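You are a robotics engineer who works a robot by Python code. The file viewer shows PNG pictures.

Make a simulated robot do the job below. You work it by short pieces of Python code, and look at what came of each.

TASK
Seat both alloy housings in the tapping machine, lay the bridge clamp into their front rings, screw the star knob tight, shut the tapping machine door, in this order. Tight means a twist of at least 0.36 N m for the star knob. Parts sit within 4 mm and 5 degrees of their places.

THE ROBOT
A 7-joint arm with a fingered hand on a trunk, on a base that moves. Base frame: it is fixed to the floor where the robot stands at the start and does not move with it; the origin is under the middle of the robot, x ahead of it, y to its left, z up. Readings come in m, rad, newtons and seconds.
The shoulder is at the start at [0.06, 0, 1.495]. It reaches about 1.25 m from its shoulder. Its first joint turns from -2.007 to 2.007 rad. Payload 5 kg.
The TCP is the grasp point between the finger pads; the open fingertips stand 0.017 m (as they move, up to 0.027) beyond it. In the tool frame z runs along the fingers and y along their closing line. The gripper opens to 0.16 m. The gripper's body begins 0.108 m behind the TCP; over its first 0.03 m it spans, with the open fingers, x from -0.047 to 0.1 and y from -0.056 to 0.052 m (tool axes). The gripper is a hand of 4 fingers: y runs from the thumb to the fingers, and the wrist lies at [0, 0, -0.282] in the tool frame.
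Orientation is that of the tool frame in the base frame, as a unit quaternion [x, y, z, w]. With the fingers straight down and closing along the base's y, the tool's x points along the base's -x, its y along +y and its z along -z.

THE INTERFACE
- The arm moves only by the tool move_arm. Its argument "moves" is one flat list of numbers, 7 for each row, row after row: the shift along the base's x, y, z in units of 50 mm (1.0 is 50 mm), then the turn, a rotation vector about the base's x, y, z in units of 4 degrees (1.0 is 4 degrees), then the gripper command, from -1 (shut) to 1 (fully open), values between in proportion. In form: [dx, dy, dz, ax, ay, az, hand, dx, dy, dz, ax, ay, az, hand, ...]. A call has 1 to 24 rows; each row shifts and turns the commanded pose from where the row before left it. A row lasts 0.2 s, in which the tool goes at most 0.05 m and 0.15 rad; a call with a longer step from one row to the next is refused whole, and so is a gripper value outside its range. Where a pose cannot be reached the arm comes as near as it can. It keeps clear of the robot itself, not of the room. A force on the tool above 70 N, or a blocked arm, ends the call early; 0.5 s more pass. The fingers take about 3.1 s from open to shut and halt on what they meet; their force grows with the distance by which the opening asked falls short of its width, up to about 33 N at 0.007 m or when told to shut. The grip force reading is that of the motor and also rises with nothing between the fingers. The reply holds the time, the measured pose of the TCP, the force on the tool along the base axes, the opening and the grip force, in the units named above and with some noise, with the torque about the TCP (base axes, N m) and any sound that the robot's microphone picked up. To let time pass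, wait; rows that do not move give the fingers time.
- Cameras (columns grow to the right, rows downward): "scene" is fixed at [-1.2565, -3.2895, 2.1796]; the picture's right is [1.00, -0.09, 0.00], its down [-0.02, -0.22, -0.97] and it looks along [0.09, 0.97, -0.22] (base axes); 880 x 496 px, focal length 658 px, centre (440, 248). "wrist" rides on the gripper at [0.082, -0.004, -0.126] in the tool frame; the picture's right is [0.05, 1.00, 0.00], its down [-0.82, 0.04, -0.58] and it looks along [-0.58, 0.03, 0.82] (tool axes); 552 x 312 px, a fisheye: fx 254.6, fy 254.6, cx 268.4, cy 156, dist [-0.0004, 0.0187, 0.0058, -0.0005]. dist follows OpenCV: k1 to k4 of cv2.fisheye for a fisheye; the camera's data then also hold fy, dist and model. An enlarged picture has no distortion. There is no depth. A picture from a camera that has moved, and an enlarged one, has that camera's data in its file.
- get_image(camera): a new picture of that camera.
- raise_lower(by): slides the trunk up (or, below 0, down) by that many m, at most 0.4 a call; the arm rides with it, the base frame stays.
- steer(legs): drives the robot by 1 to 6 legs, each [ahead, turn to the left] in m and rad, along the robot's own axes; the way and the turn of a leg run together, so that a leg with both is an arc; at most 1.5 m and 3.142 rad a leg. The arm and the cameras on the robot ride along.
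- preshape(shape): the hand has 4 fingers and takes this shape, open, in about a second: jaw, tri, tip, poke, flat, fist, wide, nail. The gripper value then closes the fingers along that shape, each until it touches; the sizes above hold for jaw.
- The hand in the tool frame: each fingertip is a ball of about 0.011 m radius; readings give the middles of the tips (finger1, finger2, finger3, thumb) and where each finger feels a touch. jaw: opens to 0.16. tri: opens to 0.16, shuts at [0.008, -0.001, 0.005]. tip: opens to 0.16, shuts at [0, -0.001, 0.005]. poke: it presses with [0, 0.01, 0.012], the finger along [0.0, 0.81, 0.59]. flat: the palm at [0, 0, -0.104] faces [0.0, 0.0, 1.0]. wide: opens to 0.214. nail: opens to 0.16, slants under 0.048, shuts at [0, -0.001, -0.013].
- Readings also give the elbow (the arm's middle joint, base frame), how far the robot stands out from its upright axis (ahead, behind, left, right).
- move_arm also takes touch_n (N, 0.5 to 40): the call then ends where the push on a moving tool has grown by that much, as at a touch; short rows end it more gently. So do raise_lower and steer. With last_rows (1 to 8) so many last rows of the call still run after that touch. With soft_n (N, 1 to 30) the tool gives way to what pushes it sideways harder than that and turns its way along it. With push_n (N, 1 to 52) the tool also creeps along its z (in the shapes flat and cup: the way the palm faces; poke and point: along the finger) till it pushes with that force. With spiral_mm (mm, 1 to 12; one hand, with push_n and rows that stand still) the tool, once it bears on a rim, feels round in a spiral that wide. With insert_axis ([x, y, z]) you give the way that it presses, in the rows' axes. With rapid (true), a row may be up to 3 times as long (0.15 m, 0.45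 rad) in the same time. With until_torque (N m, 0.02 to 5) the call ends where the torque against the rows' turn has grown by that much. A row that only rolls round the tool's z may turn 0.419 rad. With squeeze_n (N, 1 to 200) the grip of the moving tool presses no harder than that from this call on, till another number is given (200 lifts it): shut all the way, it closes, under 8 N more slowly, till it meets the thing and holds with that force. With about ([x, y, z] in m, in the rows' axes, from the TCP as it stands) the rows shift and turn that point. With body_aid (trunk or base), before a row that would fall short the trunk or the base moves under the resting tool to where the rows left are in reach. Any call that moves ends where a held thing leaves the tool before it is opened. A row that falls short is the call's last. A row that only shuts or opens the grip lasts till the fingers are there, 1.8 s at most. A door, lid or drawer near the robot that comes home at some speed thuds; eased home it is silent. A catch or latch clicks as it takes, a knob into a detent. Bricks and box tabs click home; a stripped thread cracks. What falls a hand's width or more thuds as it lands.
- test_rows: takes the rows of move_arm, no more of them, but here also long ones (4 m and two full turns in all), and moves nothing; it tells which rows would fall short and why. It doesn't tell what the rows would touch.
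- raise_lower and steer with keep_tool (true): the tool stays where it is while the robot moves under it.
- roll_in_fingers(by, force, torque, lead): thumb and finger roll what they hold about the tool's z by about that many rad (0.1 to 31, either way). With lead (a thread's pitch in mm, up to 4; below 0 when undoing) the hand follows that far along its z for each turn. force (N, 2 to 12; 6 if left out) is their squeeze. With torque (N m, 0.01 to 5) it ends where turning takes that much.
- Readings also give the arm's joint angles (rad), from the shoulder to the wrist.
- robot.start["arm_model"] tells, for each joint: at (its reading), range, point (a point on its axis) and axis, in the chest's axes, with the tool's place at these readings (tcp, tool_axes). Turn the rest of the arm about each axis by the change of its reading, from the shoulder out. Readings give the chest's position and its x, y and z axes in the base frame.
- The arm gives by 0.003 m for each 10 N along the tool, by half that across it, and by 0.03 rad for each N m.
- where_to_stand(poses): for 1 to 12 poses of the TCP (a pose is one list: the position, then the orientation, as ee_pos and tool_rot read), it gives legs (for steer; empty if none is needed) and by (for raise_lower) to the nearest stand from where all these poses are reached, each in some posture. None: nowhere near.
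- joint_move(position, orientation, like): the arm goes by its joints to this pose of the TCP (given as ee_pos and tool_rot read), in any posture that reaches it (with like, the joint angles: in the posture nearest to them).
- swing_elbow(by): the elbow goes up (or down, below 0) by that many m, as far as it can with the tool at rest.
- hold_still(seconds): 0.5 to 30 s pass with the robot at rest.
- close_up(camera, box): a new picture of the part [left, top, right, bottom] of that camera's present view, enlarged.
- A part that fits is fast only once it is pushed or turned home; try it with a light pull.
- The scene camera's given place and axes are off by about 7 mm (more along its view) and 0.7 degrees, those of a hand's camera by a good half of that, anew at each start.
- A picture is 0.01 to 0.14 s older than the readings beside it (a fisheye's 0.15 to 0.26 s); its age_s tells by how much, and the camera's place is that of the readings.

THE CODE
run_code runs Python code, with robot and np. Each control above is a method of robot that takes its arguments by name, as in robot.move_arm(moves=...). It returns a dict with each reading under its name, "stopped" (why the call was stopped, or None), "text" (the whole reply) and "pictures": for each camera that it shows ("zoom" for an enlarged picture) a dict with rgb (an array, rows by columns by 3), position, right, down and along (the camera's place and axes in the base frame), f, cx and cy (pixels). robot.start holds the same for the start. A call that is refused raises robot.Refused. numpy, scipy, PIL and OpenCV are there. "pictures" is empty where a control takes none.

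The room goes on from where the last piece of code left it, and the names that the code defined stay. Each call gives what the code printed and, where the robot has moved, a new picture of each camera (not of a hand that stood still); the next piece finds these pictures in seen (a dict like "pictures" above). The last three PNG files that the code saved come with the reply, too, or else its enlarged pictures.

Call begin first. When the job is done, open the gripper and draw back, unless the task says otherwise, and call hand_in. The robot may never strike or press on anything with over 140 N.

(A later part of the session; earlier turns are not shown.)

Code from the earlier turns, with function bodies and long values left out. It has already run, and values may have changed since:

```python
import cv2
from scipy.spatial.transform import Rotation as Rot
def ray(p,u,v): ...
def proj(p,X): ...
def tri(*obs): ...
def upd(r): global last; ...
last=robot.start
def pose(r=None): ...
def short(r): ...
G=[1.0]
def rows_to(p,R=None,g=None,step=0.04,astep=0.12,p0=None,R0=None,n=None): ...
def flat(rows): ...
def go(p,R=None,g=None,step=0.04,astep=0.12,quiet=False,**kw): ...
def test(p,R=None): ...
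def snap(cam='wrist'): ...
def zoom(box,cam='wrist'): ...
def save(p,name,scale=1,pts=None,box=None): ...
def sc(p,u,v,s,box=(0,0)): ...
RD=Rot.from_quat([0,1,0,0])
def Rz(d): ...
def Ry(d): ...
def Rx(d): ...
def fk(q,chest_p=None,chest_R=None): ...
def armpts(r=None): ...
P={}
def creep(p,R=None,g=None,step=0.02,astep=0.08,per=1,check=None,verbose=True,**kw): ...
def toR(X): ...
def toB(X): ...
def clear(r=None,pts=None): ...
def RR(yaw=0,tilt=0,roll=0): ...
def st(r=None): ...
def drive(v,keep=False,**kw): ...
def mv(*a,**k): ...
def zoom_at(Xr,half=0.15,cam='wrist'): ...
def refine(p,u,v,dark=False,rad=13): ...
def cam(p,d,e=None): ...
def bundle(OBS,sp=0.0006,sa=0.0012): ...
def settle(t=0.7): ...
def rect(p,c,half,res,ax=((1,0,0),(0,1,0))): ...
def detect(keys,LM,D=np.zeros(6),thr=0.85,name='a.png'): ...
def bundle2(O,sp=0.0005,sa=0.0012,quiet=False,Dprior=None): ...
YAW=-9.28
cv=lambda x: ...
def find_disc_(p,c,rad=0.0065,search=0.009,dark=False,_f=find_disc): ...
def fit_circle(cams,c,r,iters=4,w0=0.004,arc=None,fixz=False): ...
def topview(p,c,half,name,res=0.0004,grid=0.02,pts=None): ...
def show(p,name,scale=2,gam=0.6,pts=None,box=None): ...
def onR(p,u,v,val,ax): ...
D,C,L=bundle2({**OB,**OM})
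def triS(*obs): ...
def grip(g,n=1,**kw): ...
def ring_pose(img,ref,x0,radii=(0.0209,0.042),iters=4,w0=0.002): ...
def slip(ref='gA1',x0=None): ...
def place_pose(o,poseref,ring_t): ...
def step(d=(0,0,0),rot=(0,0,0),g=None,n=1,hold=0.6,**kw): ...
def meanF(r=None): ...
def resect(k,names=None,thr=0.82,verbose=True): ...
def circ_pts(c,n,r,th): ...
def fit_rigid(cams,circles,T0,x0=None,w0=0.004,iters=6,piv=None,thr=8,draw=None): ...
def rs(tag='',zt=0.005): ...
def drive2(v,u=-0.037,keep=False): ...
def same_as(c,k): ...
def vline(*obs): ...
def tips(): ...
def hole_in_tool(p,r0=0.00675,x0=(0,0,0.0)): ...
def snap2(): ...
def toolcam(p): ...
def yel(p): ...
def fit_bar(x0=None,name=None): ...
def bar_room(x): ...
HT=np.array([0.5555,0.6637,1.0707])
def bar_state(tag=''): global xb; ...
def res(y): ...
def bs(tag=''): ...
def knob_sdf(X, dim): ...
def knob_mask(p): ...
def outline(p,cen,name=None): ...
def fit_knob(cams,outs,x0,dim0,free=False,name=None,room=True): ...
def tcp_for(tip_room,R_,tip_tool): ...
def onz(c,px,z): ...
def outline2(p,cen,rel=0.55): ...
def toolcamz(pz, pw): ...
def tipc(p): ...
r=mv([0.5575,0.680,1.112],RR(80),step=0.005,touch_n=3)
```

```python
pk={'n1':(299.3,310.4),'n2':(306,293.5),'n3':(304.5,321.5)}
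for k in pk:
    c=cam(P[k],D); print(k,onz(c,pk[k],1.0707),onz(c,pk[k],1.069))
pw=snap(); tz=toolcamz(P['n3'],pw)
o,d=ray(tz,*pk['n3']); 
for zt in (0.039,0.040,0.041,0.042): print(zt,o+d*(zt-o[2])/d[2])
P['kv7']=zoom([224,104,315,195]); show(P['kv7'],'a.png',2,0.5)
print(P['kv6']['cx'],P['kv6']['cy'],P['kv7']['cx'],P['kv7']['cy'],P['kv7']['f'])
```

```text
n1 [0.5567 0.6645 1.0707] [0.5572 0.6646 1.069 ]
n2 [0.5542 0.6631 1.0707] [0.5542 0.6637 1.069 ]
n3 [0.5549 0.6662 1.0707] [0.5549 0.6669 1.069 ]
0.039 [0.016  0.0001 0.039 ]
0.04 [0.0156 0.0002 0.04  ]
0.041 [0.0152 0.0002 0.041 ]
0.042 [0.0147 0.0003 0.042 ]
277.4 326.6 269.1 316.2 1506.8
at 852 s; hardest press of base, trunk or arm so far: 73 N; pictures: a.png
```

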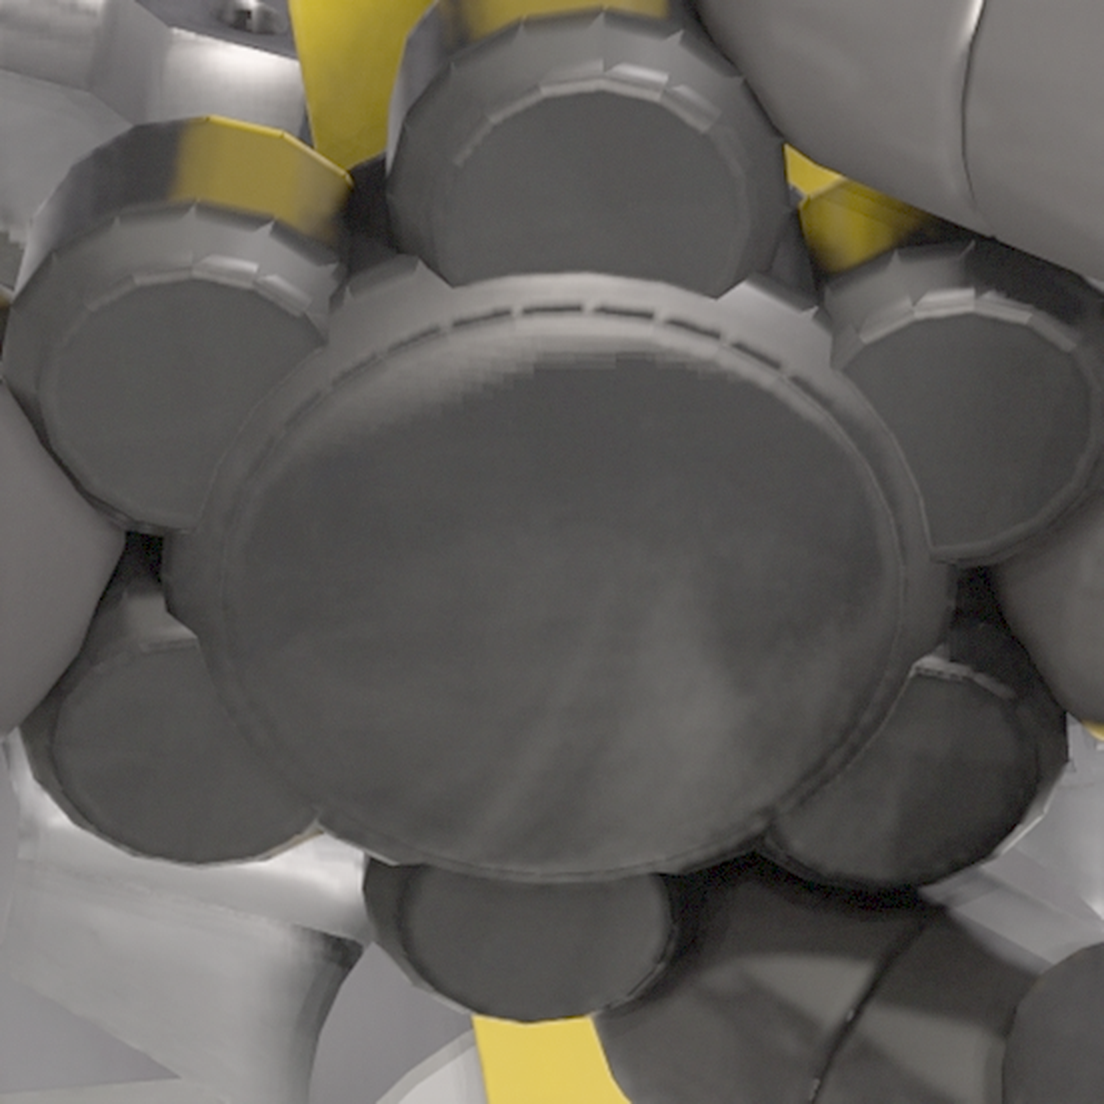

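```python
def tool_from_pic(p):
    pos=np.array([0.082,-0.0043,-0.1256]); Rm=Rot.from_matrix(np.array([[0.0517,0.9987,0.0],[-0.8156,0.0422,-0.5771],[-0.5764,0.0298,0.8166]]).T)
    Rc=Rot.from_matrix(np.c_[p['right'],p['down'],p['along']]); Rt=Rc*Rm.inv(); return p['position']-Rt.apply(pos),Rt
for k in ('n1','n2','n3'):
    a,b=tool_from_pic(P[k]); print(k,toR(a),(Rz(-YAW)*b*RD.inv()).as_euler('ZYX',degrees=True).round(2),P[k]['cx'],P[k]['cy'],P[k]['f'])
a,b=tool_from_pic(pw); print('pw',toR(a),(Rz(-YAW)*b*RD.inv()).as_euler('ZYX',degrees=True).round(2))
for i in range(3):
    settle(0.5); p=snap(); a,b=tool_from_pic(p); print(toR(pose()[0]),toR(a),(Rz(-YAW)*b*RD.inv()).as_euler('ZYX',degrees=True).round(2))
t=toolcam(P['n3']); o,d=ray(t,*pk['n3']); print(o+d*(0.04-o[2])/d[2])
for k in ('n1','n2'):
    t=toolcam(P[k]); o,d=ray(t,*pk[k]); print(k,o+d*(0.055-o[2])/d[2])
print(D)
```

```text
n1 [0.5847 0.6653 1.1255] [-0.09 -0.04  0.11] 275.1 807.0 1498.6
n2 [0.5581 0.6885 1.1264] [79.76  0.23  0.16] 282.0 783.5 1540.1
n3 [0.5577 0.6808 1.1123] [79.93 -0.12 -0.03] 275.1 672.1 1523.2
pw [0.5577 0.6808 1.1123] [79.93 -0.12 -0.03]
[0.5594 0.6787 1.1108] [0.5577 0.6808 1.1124] [79.93 -0.12 -0.04]
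[0.5594 0.6787 1.1107] [0.5577 0.6808 1.1123] [79.93 -0.12 -0.04]
[0.5594 0.6787 1.1107] [0.5577 0.6808 1.1123] [79.93 -0.12 -0.04]
[0.0156 0.0002 0.04  ]
n1 [ 0.0279 -0.0009  0.055 ]
n2 [ 0.0256 -0.0008  0.055 ]
[-0.0037 -0.002   0.0049  0.002   0.0094 -0.0024]
at 854 s; hardest press of base, trunk or arm so far: 73 N; pictures: scene, wrist
```

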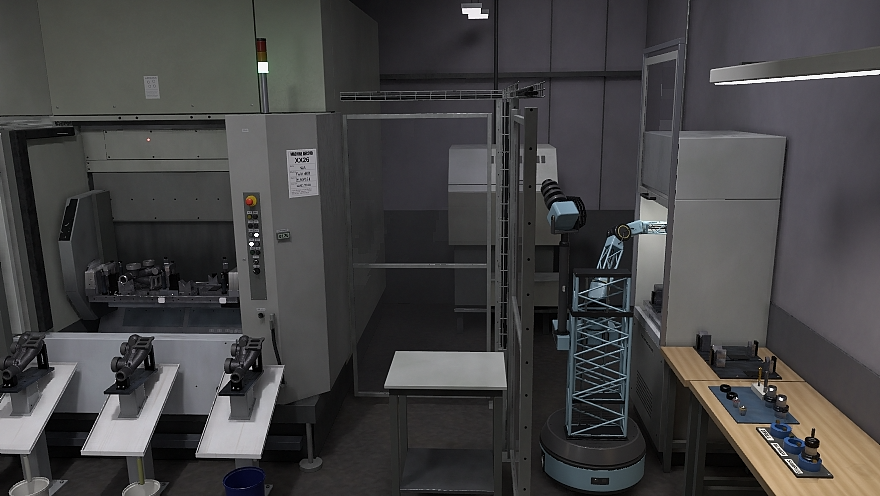

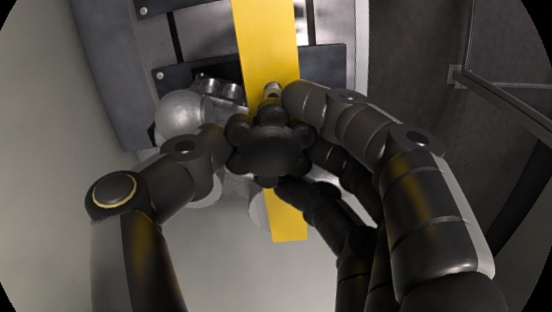

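```python
SA=np.array([0.5557,0.6642]); KO=np.array([0.0002,-0.0018,0.0])
def tcp_at(yaw,z): 
    o=toR(RR(yaw).apply(KO)); return np.array([SA[0]-o[0],SA[1]-o[1],z])
def home_in(tgt,tol=0.0006,n=4):
    for i in range(n):
        e=tgt-toR(pose()[0])
        if np.abs(e).max()<tol: break
        step(e*0.7,hold=0.5)
    print('at',toR(pose()[0]),'want',tgt)
r=mv(tcp_at(80,1.106),RR(80),step=0.004,touch_n=3); settle()
home_in(tcp_at(80,1.105))
for i in range(14):
    r=step((0,0,-0.001),hold=0.6); f=meanF(); print(toR(pose()[0]),f.round(1),toR(last['moment']).round(2))
    if f[2]>2 or np.hypot(f[0],f[1])>3: break
st()
```

```text
t=855.8 room=[0.5515 0.6655 1.1084] ypr=[79.9 -0.1 -0.1] F=[-0.4 -0.4  0.2] M=[-0.01 -0.    0.04] open=0.0318 gf=12.0 q=[0.447, 0.586, -0.803, 1.262, 0.412, 1.456, -2.611] elb=[0.123 0.491 1.401] base=[-0.037  0.173],89.3 sh=1.0029 clr=(0.083, 'elbow', 'door') stop=None
   > touch: [[0.0264, 0.0063, 0.0066], [-0.0009, 0.0245, 0.0064], [-0.0264, 0.0067, 0.0057], [0.0001, -0.0256, 0.0032]]
at [0.5538 0.6644 1.1046] want [0.554  0.6647 1.105 ]
[0.5542 0.6646 1.1039] [-0.2 -0.  -0.6] [-0.01  0.01 -0.03]
[0.5557 0.6651 1.1036] [-0.1 -0.3 -0.8] [-0.01 -0.   -0.03]
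[0.5546 0.6652 1.1021] [-0.2 -0.3 -0.3] [-0.    0.02  0.02]
[0.5554 0.6657 1.101 ] [ 0.3 -0.2 -0.3] [0.   0.   0.03]
[0.5545 0.6655 1.0997] [-0.1  0.2 -0.7] [0.04 0.04 0.  ]
[0.555  0.6664 1.0995] [ 0.1 -0.  -0.2] [-0.03 -0.   -0.01]
[0.5543 0.6632 1.0975] [-0.1  0.  -0.5] [0.02 0.02 0.02]
[0.5555 0.6648 1.0969] [-0.2 -0.  -0.7] [0.04 0.03 0.02]
[0.5548 0.6648 1.0951] [-1.7 -0.9 -0.6] [-0.03  0.08  0.02]
[0.5542 0.6643 1.096 ] [-1.2 -0.4 -0.4] [-0.02  0.04  0.03]
[0.5545 0.6644 1.0941] [-1.1 -1.4  0.4] [ 0.01  0.11 -0.03]
[0.5543 0.6645 1.0939] [ 1.7 -2.4  1.9] [0.04 0.09 0.  ]
[0.5544 0.6645 1.0938] [-0.1 -2.8  4.5] [-0.01  0.12 -0.03]
t=871.2 room=[0.5544 0.6645 1.0938] ypr=[80.1 -0.1  0.1] F=[ 0.1 -3.1  5.6] M=[-0.01  0.12 -0.03] open=0.0318 gf=12.2 q=[0.442, 0.597, -0.813, 1.283, 0.426, 1.435, -2.625] elb=[0.124 0.495 1.4  ] base=[-0.037  0.173],89.3 sh=1.0024 clr=(0.089, 'elbow', 'door') stop=None
   > mean force: [-0.53, -2.76, 4.52]
   > touch: [[0.0262, 0.0058, 0.0057], [-0.0006, 0.0237, 0.0059], [-0.0258, 0.006, 0.0058], [-0.0004, -0.0266, 0.0038]]
at 871 s; hardest press of base, trunk or arm so far: 73 N; pictures: scene, wrist
```

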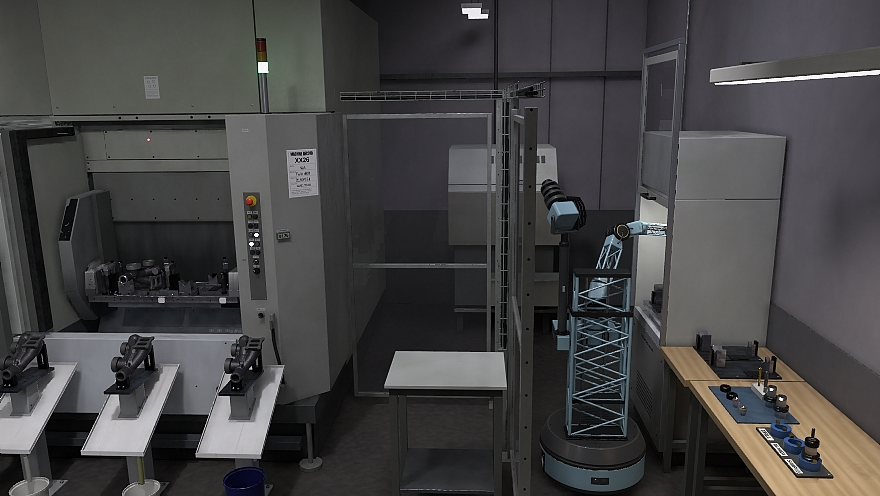

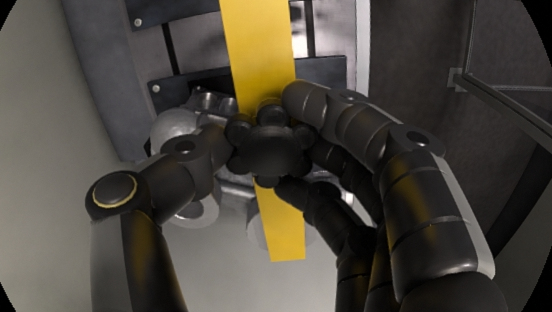

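```python
def rep(tag=''):
    p,R_=pose(); e=(Rz(-YAW)*R_*RD.inv()).as_euler('ZYX',degrees=True)
    ax=toR(p+R_.apply(KO))
    print(tag,'axis',ax.round(4),'ypr',e.round(1),'F',meanF().round(1),'M',toR(last['moment']).round(2),'j7',last['joint angles'][6],'gf',last['gripper_force'],'open',last['opening'],[l for l in last['text'].split('\n') if 'sound' in l or 'hear' in l])
def turn(deg,per=6.0,dz=0.0,hold=0.6,**kw):
    n=int(np.ceil(abs(deg)/per)); ab=pose()[1].apply(KO)
    row=[0,0,dz/n/0.05,0,0,deg/n/4,G[0]]
    r=upd(robot.move_arm(moves=flat([row]*n),about=[float(x) for x in ab],**kw))
    known=['clock','ee_pos','tool_rot','ft_force','moment','opening','gripper_force','joint angles','elbow','trunk travel','robot x','chest','stands','fingertips','shape','joints allow','hardest press','stops so far','touch','mean force']
    ex=[l for l in r['text'].split('\n') if not any(l.startswith(k) for k in known)]
    if r['stopped'] or ex: print('   STOP',r['stopped'],ex)
    m=toR(r['moment'])
    if hold: settle(hold)
    return r
step((0,-0.0005,0),(0,0.5,0)); rep()
for i in range(3):
    r=turn(-30,per=5,until_torque=0.25); rep()
    if r['stopped']: break
```

```text
axis [0.5563 0.6639 1.0938] ypr [80.  -0.   0.4] F [-0.2 -0.7  4.7] M [0.   0.   0.01] j7 -2.627 gf 11.8 open 0.0318 []
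 axis [0.5559 0.6623 1.0926] ypr [50.1 -0.   0.4] F [ 0.8 -2.9  4.3] M [-0.06 -0.01  0.03] j7 -2.149 gf 12.1 open 0.032 []
 axis [0.5556 0.6619 1.0925] ypr [20.3  0.2  0.4] F [-2.7 -0.9  2.5] M [0.02 0.03 0.03] j7 -1.672 gf 12.4 open 0.032 []
 axis [0.5534 0.6637 1.0934] ypr [-9.4 -0.1  0.2] F [-2.9 -4.4  2.3] M [-0.01  0.05  0.09] j7 -1.204 gf 12.2 open 0.0323 []
at 879 s; hardest press of base, trunk or arm so far: 73 N; pictures: scene, wrist
```

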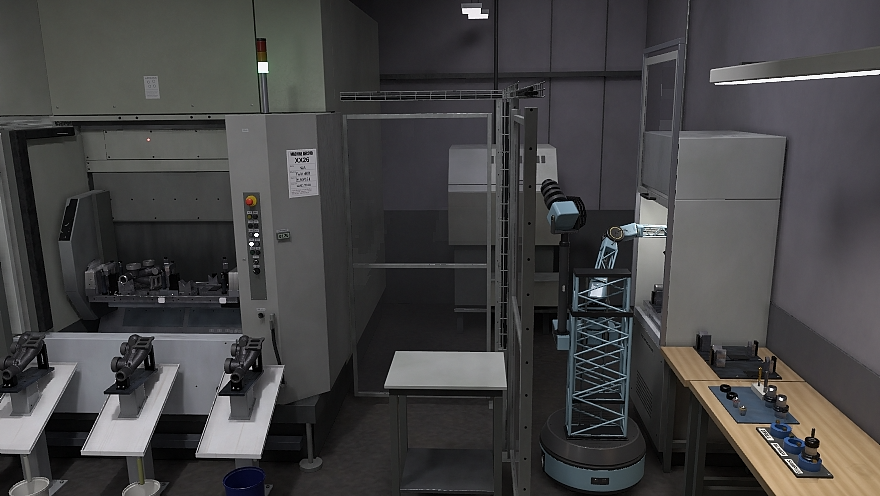

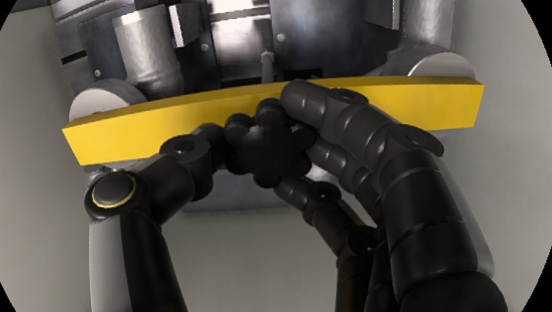

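```python
LOG=[]
def ease(fz=3.0):
    f=meanF(); d=np.array([f[0]*0.00012,f[1]*0.00012,(f[2]-fz)*0.0002]); return np.clip(d,-0.001,0.001)
def turn(deg,per=6.0,d=(0,0,0),hold=0.6,**kw):
    n=int(np.ceil(abs(deg)/per)); ab=pose()[1].apply(KO)
    row=list(toB(np.array(d))/n/0.05)+[0,0,deg/n/4,G[0]]
    r=upd(robot.move_arm(moves=flat([row]*n),about=[float(x) for x in ab],**kw))
    known=['clock','ee_pos','tool_rot','ft_force','moment','opening','gripper_force','joint angles','elbow','trunk travel','robot x','chest','stands','fingertips','shape','joints allow','hardest press','stops so far','touch','mean force']
    ex=[l for l in r['text'].split('\n') if not any(l.startswith(k) for k in known)]
    if r['stopped'] or ex: print('   STOP',r['stopped'],ex)
    if hold: settle(hold)
    return r
tot=-90
for i in range(7):
    r=turn(-30,per=5,d=ease()+[0,0,-0.00015],until_torque=0.25); tot-=30; rep(tot); print('      ',last['joint angles'],clear())
    LOG.append((tot,toR(pose()[0])[2],meanF()[2]))
    if r['stopped'] or clear()[0]<0.04 or np.abs(meanF()).max()>12: break
```

```text
-120 axis [0.5548 0.6629 1.0933] ypr [-39.6   0.3   0.5] F [-2.8  0.6  2.2] M [ 0.03 -0.01  0.03] j7 -0.733 gf 11.9 open 0.0324 []
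       [0.272, 0.778, -1.248, 1.286, 0.738, 1.555, -0.733] (0.116, 'wrist', 'spindle')
-150 axis [0.553  0.6634 1.0936] ypr [-70.    0.    0.7] F [0.4 2.1 4.8] M [ 0.01 -0.01  0.07] j7 -0.248 gf 11.8 open 0.0317 []
       [0.243, 0.831, -1.347, 1.293, 0.808, 1.587, -0.248] (0.117, 'wrist', 'spindle')
-180 axis [0.5533 0.664  1.0934] ypr [-99.5   0.3   0.5] F [-2.6  1.8  5. ] M [-0.02  0.04  0.04] j7 0.227 gf 12.4 open 0.0319 []
       [0.229, 0.894, -1.445, 1.292, 0.89, 1.639, 0.227] (0.116, 'wrist', 'spindle')
-210 axis [0.5542 0.6647 1.0931] ypr [-129.9    0.2    0.4] F [-0.4  3.   3.9] M [-0.01  0.01  0.07] j7 0.724 gf 11.8 open 0.0319 []
       [0.225, 0.944, -1.518, 1.288, 0.949, 1.684, 0.724] (0.116, 'wrist', 'spindle')
-240 axis [0.5546 0.6649 1.0928] ypr [-159.8    0.3    0.3] F [0.2 2.8 4.2] M [0.02 0.04 0.04] j7 1.208 gf 11.9 open 0.0319 []
       [0.222, 1.005, -1.602, 1.292, 1.026, 1.738, 1.208] (0.117, 'wrist', 'spindle')
-270 axis [0.5544 0.6647 1.0927] ypr [170.2   0.3   0.3] F [2.6 1.1 0.7] M [-0.03 -0.04  0.04] j7 1.73 gf 11.4 open 0.0319 []
       [0.225, 1.016, -1.616, 1.288, 1.037, 1.754, 1.73] (0.116, 'wrist', 'spindle')
-300 axis [0.555  0.6645 1.0923] ypr [140.1   0.2   0.4] F [0.5 1.3 3.4] M [-0.04 -0.01  0.03] j7 2.269 gf 12.5 open 0.032 []
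       [0.227, 0.993, -1.58, 1.285, 1.007, 1.737, 2.269] (0.116, 'wrist', 'spindle')
at 894 s; hardest press of base, trunk or arm so far: 73 N; pictures: scene, wrist
```

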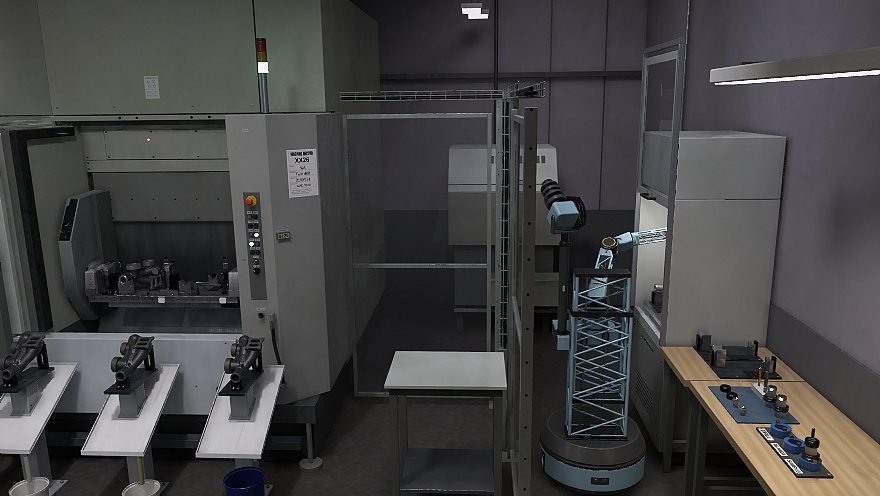

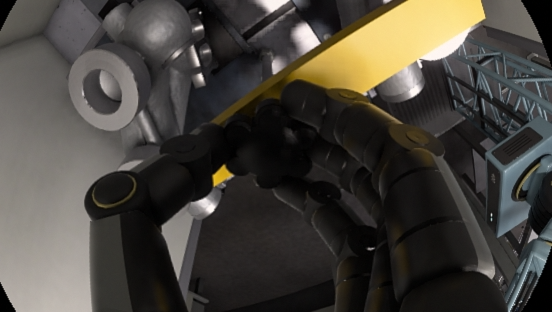

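```python
st()
for i in range(4):
    step((0,0,0.0007)); rep('pull')
    if meanF()[2]<-2.5: break
n_=i+1
f=meanF(); step((f[0]*0.00012,f[1]*0.00012,(f[2])*0.00025)); rep('neutral')
```

```text
t=893.7 room=[0.5537 0.6633 1.0923] ypr=[140.1   0.2   0.4] F=[0.7 1.3 2.6] M=[-0.04 -0.01  0.03] open=0.032 gf=12.5 q=[0.227, 0.993, -1.58, 1.285, 1.007, 1.737, 2.269] elb=[0.107 0.629 1.275] base=[-0.037  0.173],89.3 sh=1.0051 clr=(0.116, 'wrist', 'spindle') stop=None
   > mean force: [0.66, 1.19, 3.4]
   > touch: [[0.025, 0.0063, 0.0059], [-0.0019, 0.0242, 0.0053], [-0.0264, 0.0059, 0.0053], [0.0015, -0.0263, 0.004]]
pull axis [0.555  0.6645 1.0923] ypr [140.1   0.2   0.4] F [0.7 1.  3.3] M [ 0.   -0.02  0.05] j7 2.269 gf 12.0 open 0.032 []
pull axis [0.555  0.6646 1.0925] ypr [140.1   0.2   0.4] F [-0.  -0.   1.4] M [ 0.   -0.01  0.  ] j7 2.267 gf 12.1 open 0.032 []
pull axis [0.555  0.6644 1.0925] ypr [140.1   0.2   0.4] F [-0.1  2.   1. ] M [ 0.01 -0.03  0.06] j7 2.267 gf 12.4 open 0.032 []
pull axis [0.5549 0.6644 1.0927] ypr [140.1   0.2   0.4] F [-0.2  1.7 -2. ] M [-0.02 -0.01  0.03] j7 2.267 gf 11.5 open 0.0321 []
neutral axis [0.5549 0.6645 1.0927] ypr [140.1   0.2   0.4] F [ 2.3  1.1 -1.6] M [-0.03 -0.    0.06] j7 2.269 gf 12.2 open 0.032 []
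at 898 s; hardest press of base, trunk or arm so far: 73 N; pictures: scene, wrist
```

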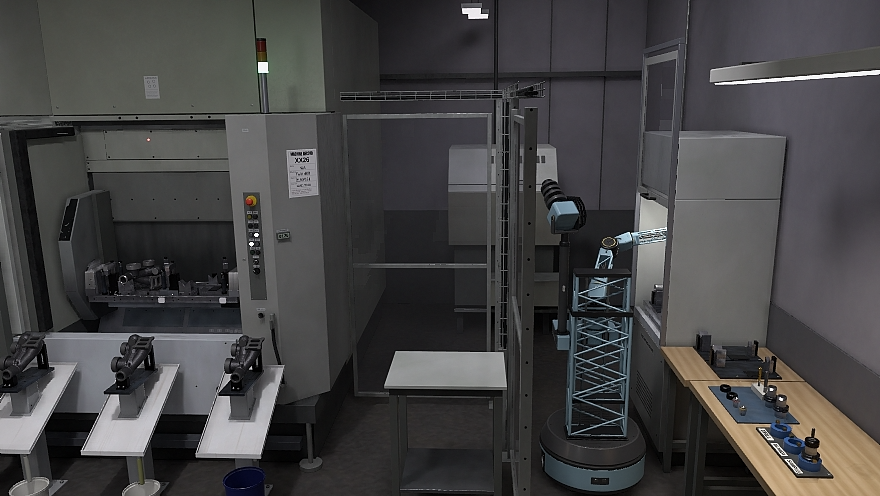

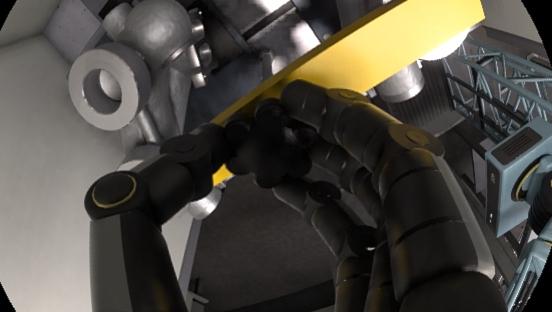

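```python
def back(deg):
    n=int(round(deg/60))
    for i in range(n):
        r=turn(60,per=7.5,hold=0)
        if r['stopped'] or clear()[0]<0.04: st(); return False
    settle(0.6); return True
r=grip(-0.05,2); settle(0.5); rep('open')
ok=back(300); st()
P['n4']=zoom([200,80,340,220]); show(P['n4'],'a.png',2,0.6)
```

```text
t=900.4 room=[0.5538 0.6633 1.0924] ypr=[140.1   0.2   0.4] F=[-1.   0.6 -0.7] M=[-0.02  0.03  0.  ] open=0.0777 gf=0.1 q=[0.227, 0.991, -1.58, 1.285, 1.005, 1.735, 2.269] elb=[0.104 0.629 1.28 ] base=[-0.037  0.173],89.3 sh=1.0051 clr=(0.116, 'wrist', 'spindle') stop=None
   > mean force: [0.7, -0.19, -0.16]
[[0.0299, 0.0485, 0.006], [0.0001, 0.0491, 0.006], [-0.0302, 0.0485, 0.0073], [0.0002, -0.0514, 0.0034]]
open axis [0.5551 0.6645 1.0924] ypr [140.1   0.2   0.4] F [-0.   0.1 -0.1] M [0.04 0.01 0.02] j7 2.269 gf 0.0 open 0.076 []
t=911.5 room=[0.5533 0.6655 1.0921] ypr=[80.1  0.1  0.4] F=[-0.4  0.  -0.4] M=[0.03 0.   0.05] open=0.076 gf=0.0 q=[0.471, 0.583, -0.754, 1.281, 0.393, 1.431, -2.602] elb=[0.13  0.484 1.4  ] base=[-0.037  0.173],89.3 sh=1.0049 clr=(0.084, 'elbow', 'door') stop=None
   > mean force: [0.03, -0.03, -0.33]
at 912 s; hardest press of base, trunk or arm so far: 73 N; pictures: scene, wrist, a.png
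```

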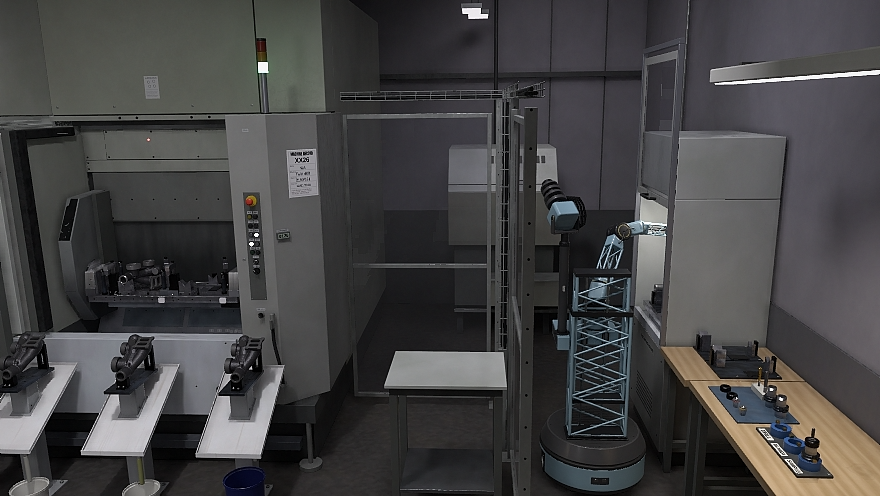

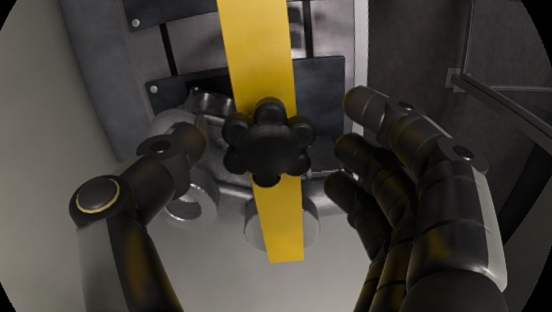

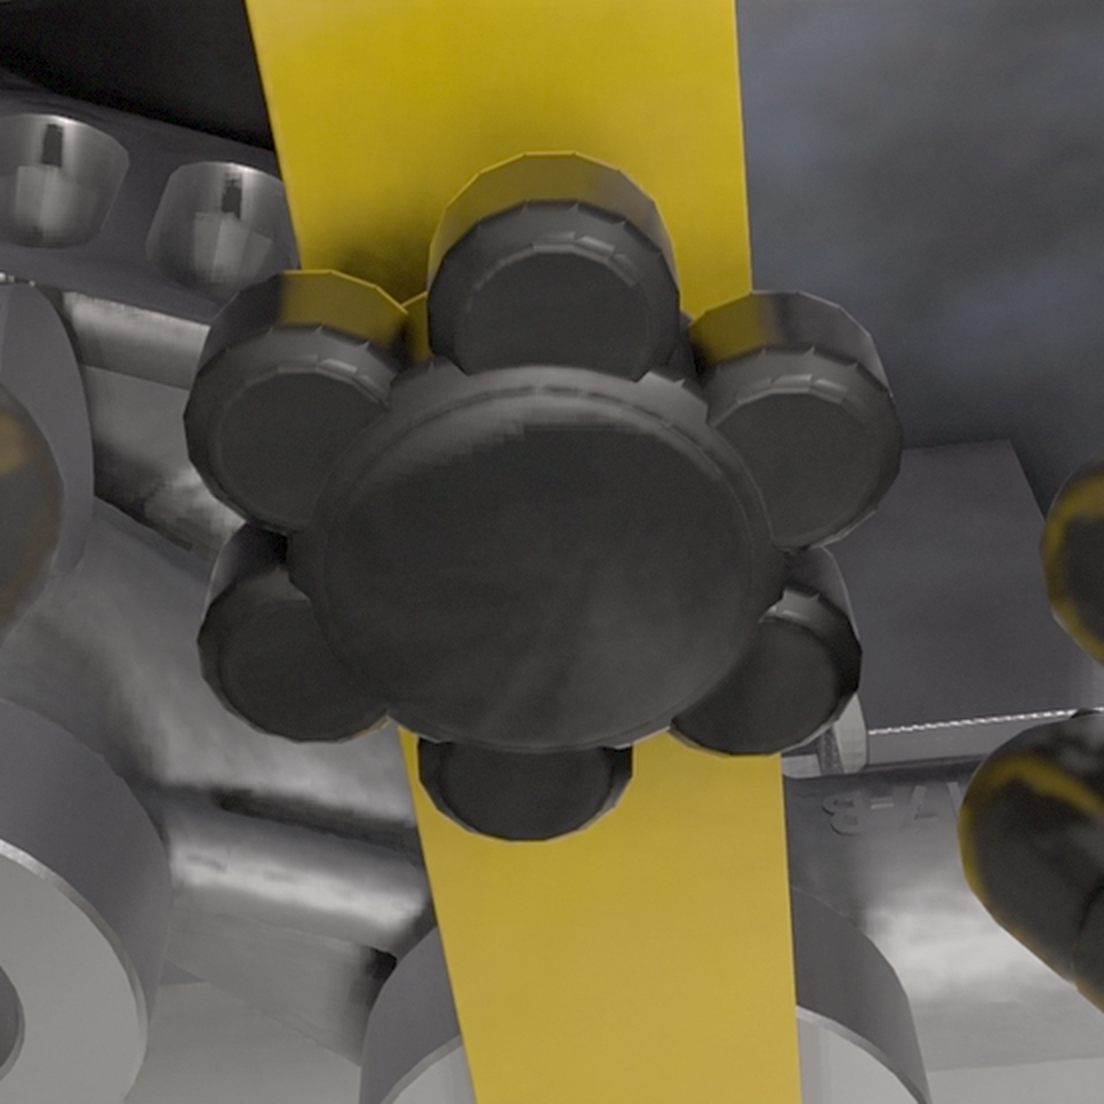

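```python
def stroke(nsteps=10,tq=0.2,fz=2.0):
    global tot
    grip(-1,1,squeeze_n=12); settle(2.5); rep('gripped')
    step(ease(0.0)); rep('eased')
    for i in range(nsteps):
        y0=pose()[1]
        r=turn(-30,per=5,d=ease(fz)+[0,0,-0.00015],until_torque=tq)
        tot+=np.degrees((pose()[1]*y0.inv()).as_rotvec()[2]); rep(round(tot))
        LOG.append((tot,toR(pose()[0])[2],meanF()[2]))
        if r['stopped'] or clear()[0]<0.04 or np.abs(meanF()).max()>12 or abs(last['moment'][2])>0.2: st(); return False
    return True
step((0.0006,-0.0008,0)); rep()
ok=stroke()
```

```text
axis [0.5561 0.6639 1.0923] ypr [80.   0.1  0.4] F [0.  0.4 0.2] M [ 0.   -0.01  0.02] j7 -2.604 gf 0.1 open 0.076 []
t=914.6 room=[0.5543 0.6644 1.092 ] ypr=[80.   0.1  0.4] F=[ 0.4  0.3 -0.1] M=[0.01 0.01 0.01] open=0.0394 gf=0.1 q=[0.475, 0.585, -0.754, 1.281, 0.393, 1.431, -2.604] elb=[0.129 0.482 1.402] base=[-0.037  0.173],89.3 sh=1.0049 clr=(0.085, 'elbow', 'door') stop=None
   > mean force: [0.08, 0.05, 0.24]
   > touch: [-, [-0.0007, 0.0241, 0.0064], -, [0.0012, -0.0256, 0.0037]]
[[0.0303, 0.0241, 0.0055], [0.0003, 0.0332, 0.006], [-0.0296, 0.0197, 0.0072], [-0.0002, -0.0367, 0.0044]]
gripped axis [0.5558 0.6641 1.092 ] ypr [80.   0.1  0.5] F [-0.2  0.1  0.2] M [0.03 0.04 0.02] j7 -2.604 gf 11.9 open 0.0316 []
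eased axis [0.5558 0.6641 1.092 ] ypr [80.1 -0.   0.4] F [-0.5  0.3  0.2] M [0.03 0.04 0.05] j7 -2.604 gf 12.0 open 0.0316 []
-330 axis [0.5561 0.6632 1.0929] ypr [50.2  0.1  0.8] F [-0.4 -0.3  0.5] M [0.02 0.01 0.06] j7 -2.131 gf 12.2 open 0.0316 []
-360 axis [0.5545 0.6642 1.0921] ypr [20.1  0.2  0.6] F [-1.6 -2.3  0.6] M [0.   0.   0.03] j7 -1.653 gf 12.1 open 0.0317 []
-390 axis [0.5537 0.6639 1.0916] ypr [-10.1   0.1   0.3] F [-3.8 -0.5  2.3] M [-0.01  0.02  0.05] j7 -1.18 gf 12.0 open 0.0321 []
-420 axis [0.5534 0.6641 1.0916] ypr [-39.6   0.    0.4] F [-1.3 -0.5  0.5] M [0.02 0.   0.07] j7 -0.707 gf 12.3 open 0.0321 []
-450 axis [0.5545 0.6639 1.0912] ypr [-70.    0.1   0.2] F [-1.  -0.1  2.5] M [0.   0.04 0.08] j7 -0.227 gf 12.2 open 0.0321 []
-480 axis [0.5533 0.6628 1.09  ] ypr [-99.9   0.2   0.3] F [-0.1  1.   3.2] M [0.04 0.02 0.03] j7 0.246 gf 12.1 open 0.0321 []
-510 axis [0.5536 0.6631 1.0902] ypr [-129.9    0.     0.3] F [-3.2 -1.2  0.2] M [-0.06 -0.06  0.04] j7 0.735 gf 12.0 open 0.0318 []
-540 axis [0.555  0.6653 1.0917] ypr [-159.9    0.2    0.5] F [-0.8  2.5  3. ] M [-0.01  0.01  0.05] j7 1.223 gf 11.9 open 0.0319 []
-570 axis [0.5546 0.6652 1.0907] ypr [169.9   0.3   0.4] F [2.2 1.5 2.9] M [ 0.05 -0.04  0.08] j7 1.742 gf 11.9 open 0.031 []
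-600 axis [0.5548 0.6645 1.0905] ypr [140.2  -0.    0.5] F [2.  1.4 3.5] M [ 0.01 -0.06  0.04] j7 2.258 gf 12.3 open 0.0309 []
at 940 s; hardest press of base, trunk or arm so far: 73 N; pictures: scene, wrist
```

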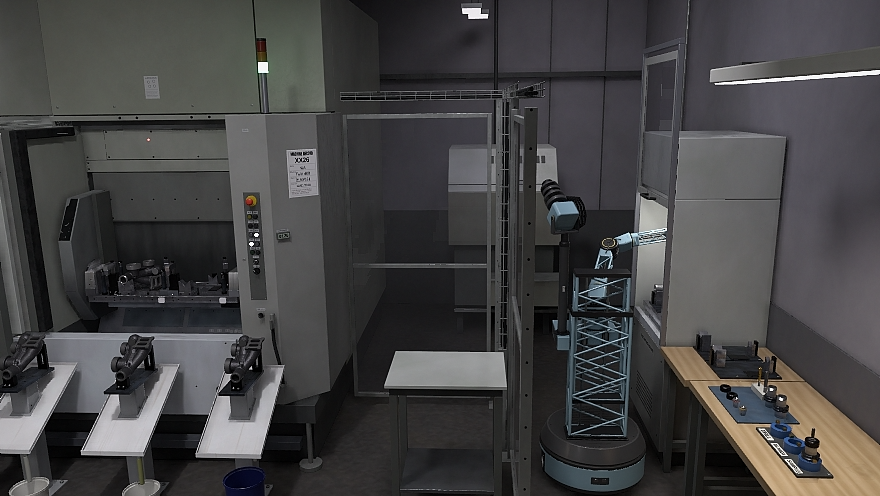

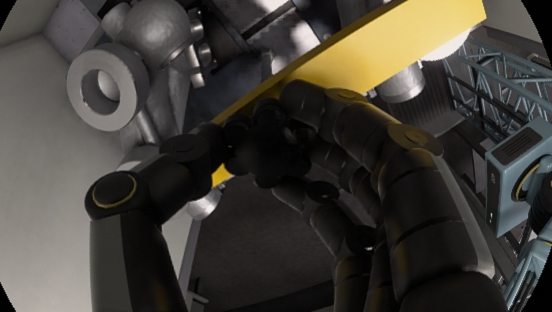

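```python
SA=np.array([0.5558,0.6641])
def regrip():
    step(ease(0.0)); grip(-0.05,2); settle(0.5)
    if not back(300): return False
    z=1.0937+tot/360*0.00175
    y=(Rz(-YAW)*pose()[1]*RD.inv()).as_euler('ZYX',degrees=True)[0]
    home_in(tcp_at(y,z),tol=0.0007,n=3); rep('back'); return True
if regrip():
    P['n5']=zoom([200,80,340,220]); show(P['n5'],'a.png',1,0.6)
    ok=stroke()
```

```text
t=942.8 room=[0.5537 0.6634 1.0903] ypr=[140.4  -0.    0.5] F=[0.1 0.3 0.1] M=[-0.06 -0.03  0.  ] open=0.0778 gf=0.1 q=[0.227, 1.005, -1.595, 1.286, 1.023, 1.749, 2.258] elb=[0.104 0.631 1.272] base=[-0.037  0.173],89.3 sh=1.0035 clr=(0.115, 'wrist', 'spindle') stop=None
   > mean force: [-0.01, -0.06, 0.4]
[[0.0299, 0.0473, 0.0069], [0.0006, 0.0492, 0.0064], [-0.0303, 0.048, 0.0057], [-0.0003, -0.0532, 0.0043]]
at [0.5541 0.6645 1.0904] want [0.5541 0.6646 1.0908]
back axis [0.5558 0.6639 1.0904] ypr [80.1  0.3  0.5] F [ 0.1  0.  -0.1] M [ 0.01 -0.02 -0.01] j7 -2.611 gf 0.0 open 0.0763 []
t=957.0 room=[0.5543 0.6644 1.0904] ypr=[80.2  0.3  0.5] F=[ 1.8 -0.6  1.2] M=[-0.01 -0.01  0.05] open=0.0375 gf=0.1 q=[0.469, 0.588, -0.763, 1.283, 0.4, 1.433, -2.613] elb=[0.133 0.488 1.402] base=[-0.037  0.173],89.3 sh=1.0053 clr=(0.086, 'elbow', 'door') stop=None
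   > mean force: [0.14, 0.0, 0.14]
   > touch: [-, -, -, [0.0037, -0.0257, 0.005]]
[[0.03, 0.021, 0.0077], [0.0, 0.0334, 0.0057], [-0.0303, 0.0244, 0.0061], [-0.0002, -0.0361, 0.0051]]
gripped axis [0.5558 0.6639 1.09  ] ypr [80.2  0.3  0.5] F [0.  0.1 0.2] M [-0.03  0.04  0.04] j7 -2.613 gf 8.4 open 0.0316 []
eased axis [0.5558 0.6639 1.09  ] ypr [80.2  0.3  0.5] F [ 0.2 -0.1  0.2] M [-0.04  0.04  0.04] j7 -2.613 gf 8.6 open 0.0316 []
-630 axis [0.5551 0.6647 1.0912] ypr [50.   0.2  0.4] F [-1.  -2.3 -0.2] M [0.02 0.01 0.04] j7 -2.131 gf 11.3 open 0.0309 []
-660 axis [0.5546 0.6652 1.0906] ypr [20.1  0.3  0.6] F [-3.4 -5.1  0.2] M [-0.03  0.01  0.05] j7 -1.655 gf 11.7 open 0.0309 []
-690 axis [0.5543 0.6626 1.0909] ypr [-9.9  0.2  0.7] F [-3.9  0.6  1.8] M [-0.04  0.04  0.06] j7 -1.187 gf 11.8 open 0.0309 []
-720 axis [0.554  0.6628 1.0907] ypr [-39.9   0.2   0.4] F [-0.6  1.5  1.1] M [ 0.04 -0.02  0.01] j7 -0.707 gf 12.3 open 0.0309 []
-750 axis [0.5548 0.6651 1.0902] ypr [-70.    0.2   0.6] F [-0.9  3.4  2.8] M [0.03 0.   0.01] j7 -0.236 gf 11.9 open 0.0309 []
-780 axis [0.5548 0.6657 1.0902] ypr [-99.8   0.1   0.6] F [-0.7 -0.5  0.5] M [ 0.01 -0.02  0.05] j7 0.244 gf 11.6 open 0.0309 []
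-810 axis [0.555  0.6658 1.0895] ypr [-129.9    0.2    0.3] F [-1.2  0.3  2.3] M [0.07 0.04 0.1 ] j7 0.733 gf 12.2 open 0.0317 []
-840 axis [0.555  0.6648 1.0887] ypr [-159.7   -0.     0.2] F [-0.1  2.4  0.7] M [ 0.05 -0.05  0.03] j7 1.22 gf 12.4 open 0.0317 []
-870 axis [0.5546 0.6645 1.0885] ypr [169.9   0.2   0.2] F [3.  1.8 3.6] M [ 0.01 -0.06  0.03] j7 1.735 gf 11.9 open 0.0317 []
-900 axis [0.555  0.6644 1.0885] ypr [140.4  -0.1   0.6] F [-0.1  1.3  0.9] M [ 0.01 -0.09  0.06] j7 2.253 gf 11.8 open 0.0314 []
at 982 s; hardest press of base, trunk or arm so far: 73 N; pictures: scene, wrist, a.png
```

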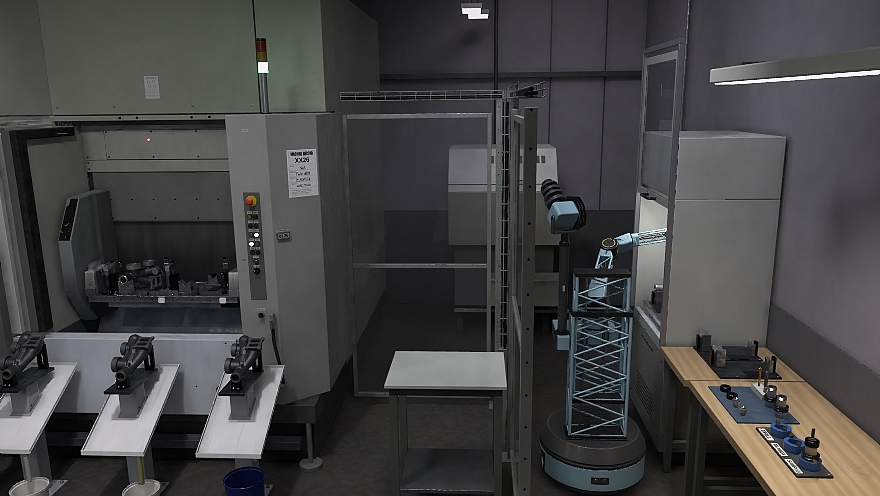

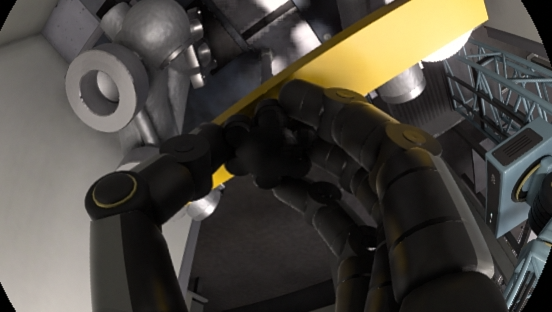

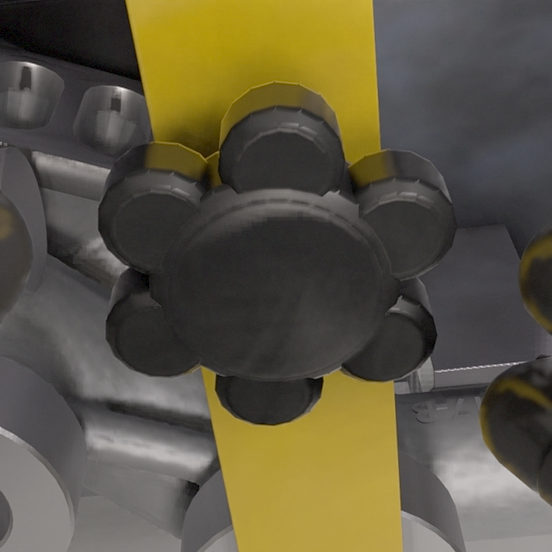

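```python
if regrip():
    P['n6']=zoom([200,80,340,220]); show(P['n6'],'a.png',1,0.6)
    ok=stroke()
```

```text
t=985.3 room=[0.5554 0.6629 1.0893] ypr=[140.2  -0.2   0.5] F=[0.  0.4 0.3] M=[0.02 0.   0.02] open=0.0776 gf=0.0 q=[0.229, 1.012, -1.6, 1.29, 1.031, 1.751, 2.253] elb=[0.105 0.632 1.269] base=[-0.037  0.173],89.3 sh=1.0041 clr=(0.113, 'wrist', 'spindle') stop=None
   > mean force: [-0.18, -0.07, 0.49]
[[0.03, 0.048, 0.0068], [0.0003, 0.0502, 0.006], [-0.0299, 0.0478, 0.0059], [0.0001, -0.0517, 0.0044]]
at [0.5543 0.6645 1.0892] want [0.5541 0.6646 1.0893]
back axis [0.556  0.664  1.0892] ypr [79.9  0.2  0.7] F [0.6 0.5 0.1] M [ 0.    0.   -0.01] j7 -2.609 gf 0.0 open 0.0757 []
t=1001.0 room=[0.5542 0.6646 1.0894] ypr=[79.9  0.2  0.7] F=[-0.5 -0.6 -0.4] M=[ 0.02 -0.04  0.01] open=0.0385 gf=0.0 q=[0.468, 0.592, -0.766, 1.283, 0.403, 1.431, -2.609] elb=[0.131 0.491 1.399] base=[-0.037  0.173],89.3 sh=1.004 clr=(0.088, 'elbow', 'door') stop=None
   > mean force: [0.16, 0.12, -0.09]
   > touch: [-, [-0.0052, 0.0251, 0.0067], -, -]
[[0.0299, 0.0212, 0.007], [0.0007, 0.0332, 0.0061], [-0.0299, 0.0234, 0.0059], [0.0001, -0.0366, 0.0037]]
gripped axis [0.5555 0.6641 1.0891] ypr [79.9  0.3  0.8] F [-1.6  0.1  0.1] M [-0.05  0.03  0.03] j7 -2.609 gf 12.0 open 0.0316 []
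eased axis [0.5555 0.6641 1.0891] ypr [79.9  0.3  0.8] F [-2.2  0.6  0.1] M [-0.06  0.05  0.03] j7 -2.609 gf 11.7 open 0.0316 []
-929 axis [0.5546 0.664  1.0893] ypr [50.   0.2  0.7] F [-0.5  1.4  3.2] M [-0.    0.07  0.02] j7 -2.133 gf 11.7 open 0.0311 []
-960 axis [0.5557 0.6644 1.0891] ypr [20.   0.3  0.7] F [-2.7 -2.1  0.8] M [0.03 0.07 0.01] j7 -1.656 gf 11.9 open 0.0312 []
-990 axis [0.5537 0.6644 1.0886] ypr [-10.1   0.2   0.5] F [-0.5 -0.6  3.3] M [-0.01  0.05  0.04] j7 -1.189 gf 12.0 open 0.0311 []
-1020 axis [0.5542 0.6642 1.0888] ypr [-40.    0.4   0.6] F [-0.8 -0.4  3. ] M [-0.    0.01  0.06] j7 -0.712 gf 11.6 open 0.0311 []
-1050 axis [0.5552 0.6637 1.0892] ypr [-70.    0.3   0.5] F [-0.7  2.6  3.3] M [-0.01  0.03  0.05] j7 -0.234 gf 12.0 open 0.0312 []
-1079 axis [0.5542 0.6642 1.0878] ypr [-99.8   0.3   0.4] F [-0.2 -0.9  0.1] M [-0.    0.07  0.02] j7 0.241 gf 11.8 open 0.031 []
-1110 axis [0.5544 0.6649 1.0875] ypr [-130.1    0.2    0.3] F [-1.  -0.6  2.8] M [-0.04  0.02  0.05] j7 0.735 gf 12.1 open 0.0309 []
-1139 axis [0.5551 0.6649 1.0887] ypr [-159.8    0.2    0.4] F [-0.3 -0.1  3.1] M [0.09 0.01 0.07] j7 1.216 gf 12.3 open 0.0309 []
-1169 axis [0.5547 0.6645 1.0887] ypr [170.2   0.1   0.5] F [-0.3 -0.4  0.2] M [0.01 0.   0.02] j7 1.735 gf 11.4 open 0.0304 []
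-1199 axis [0.5557 0.6649 1.0874] ypr [140.3   0.2   0.2] F [-0.6  0.2  1. ] M [-0.04 -0.04  0.04] j7 2.25 gf 12.2 open 0.0307 []
at 1026 s; hardest press of base, trunk or arm so far: 73 N; pictures: scene, wrist, a.png
```

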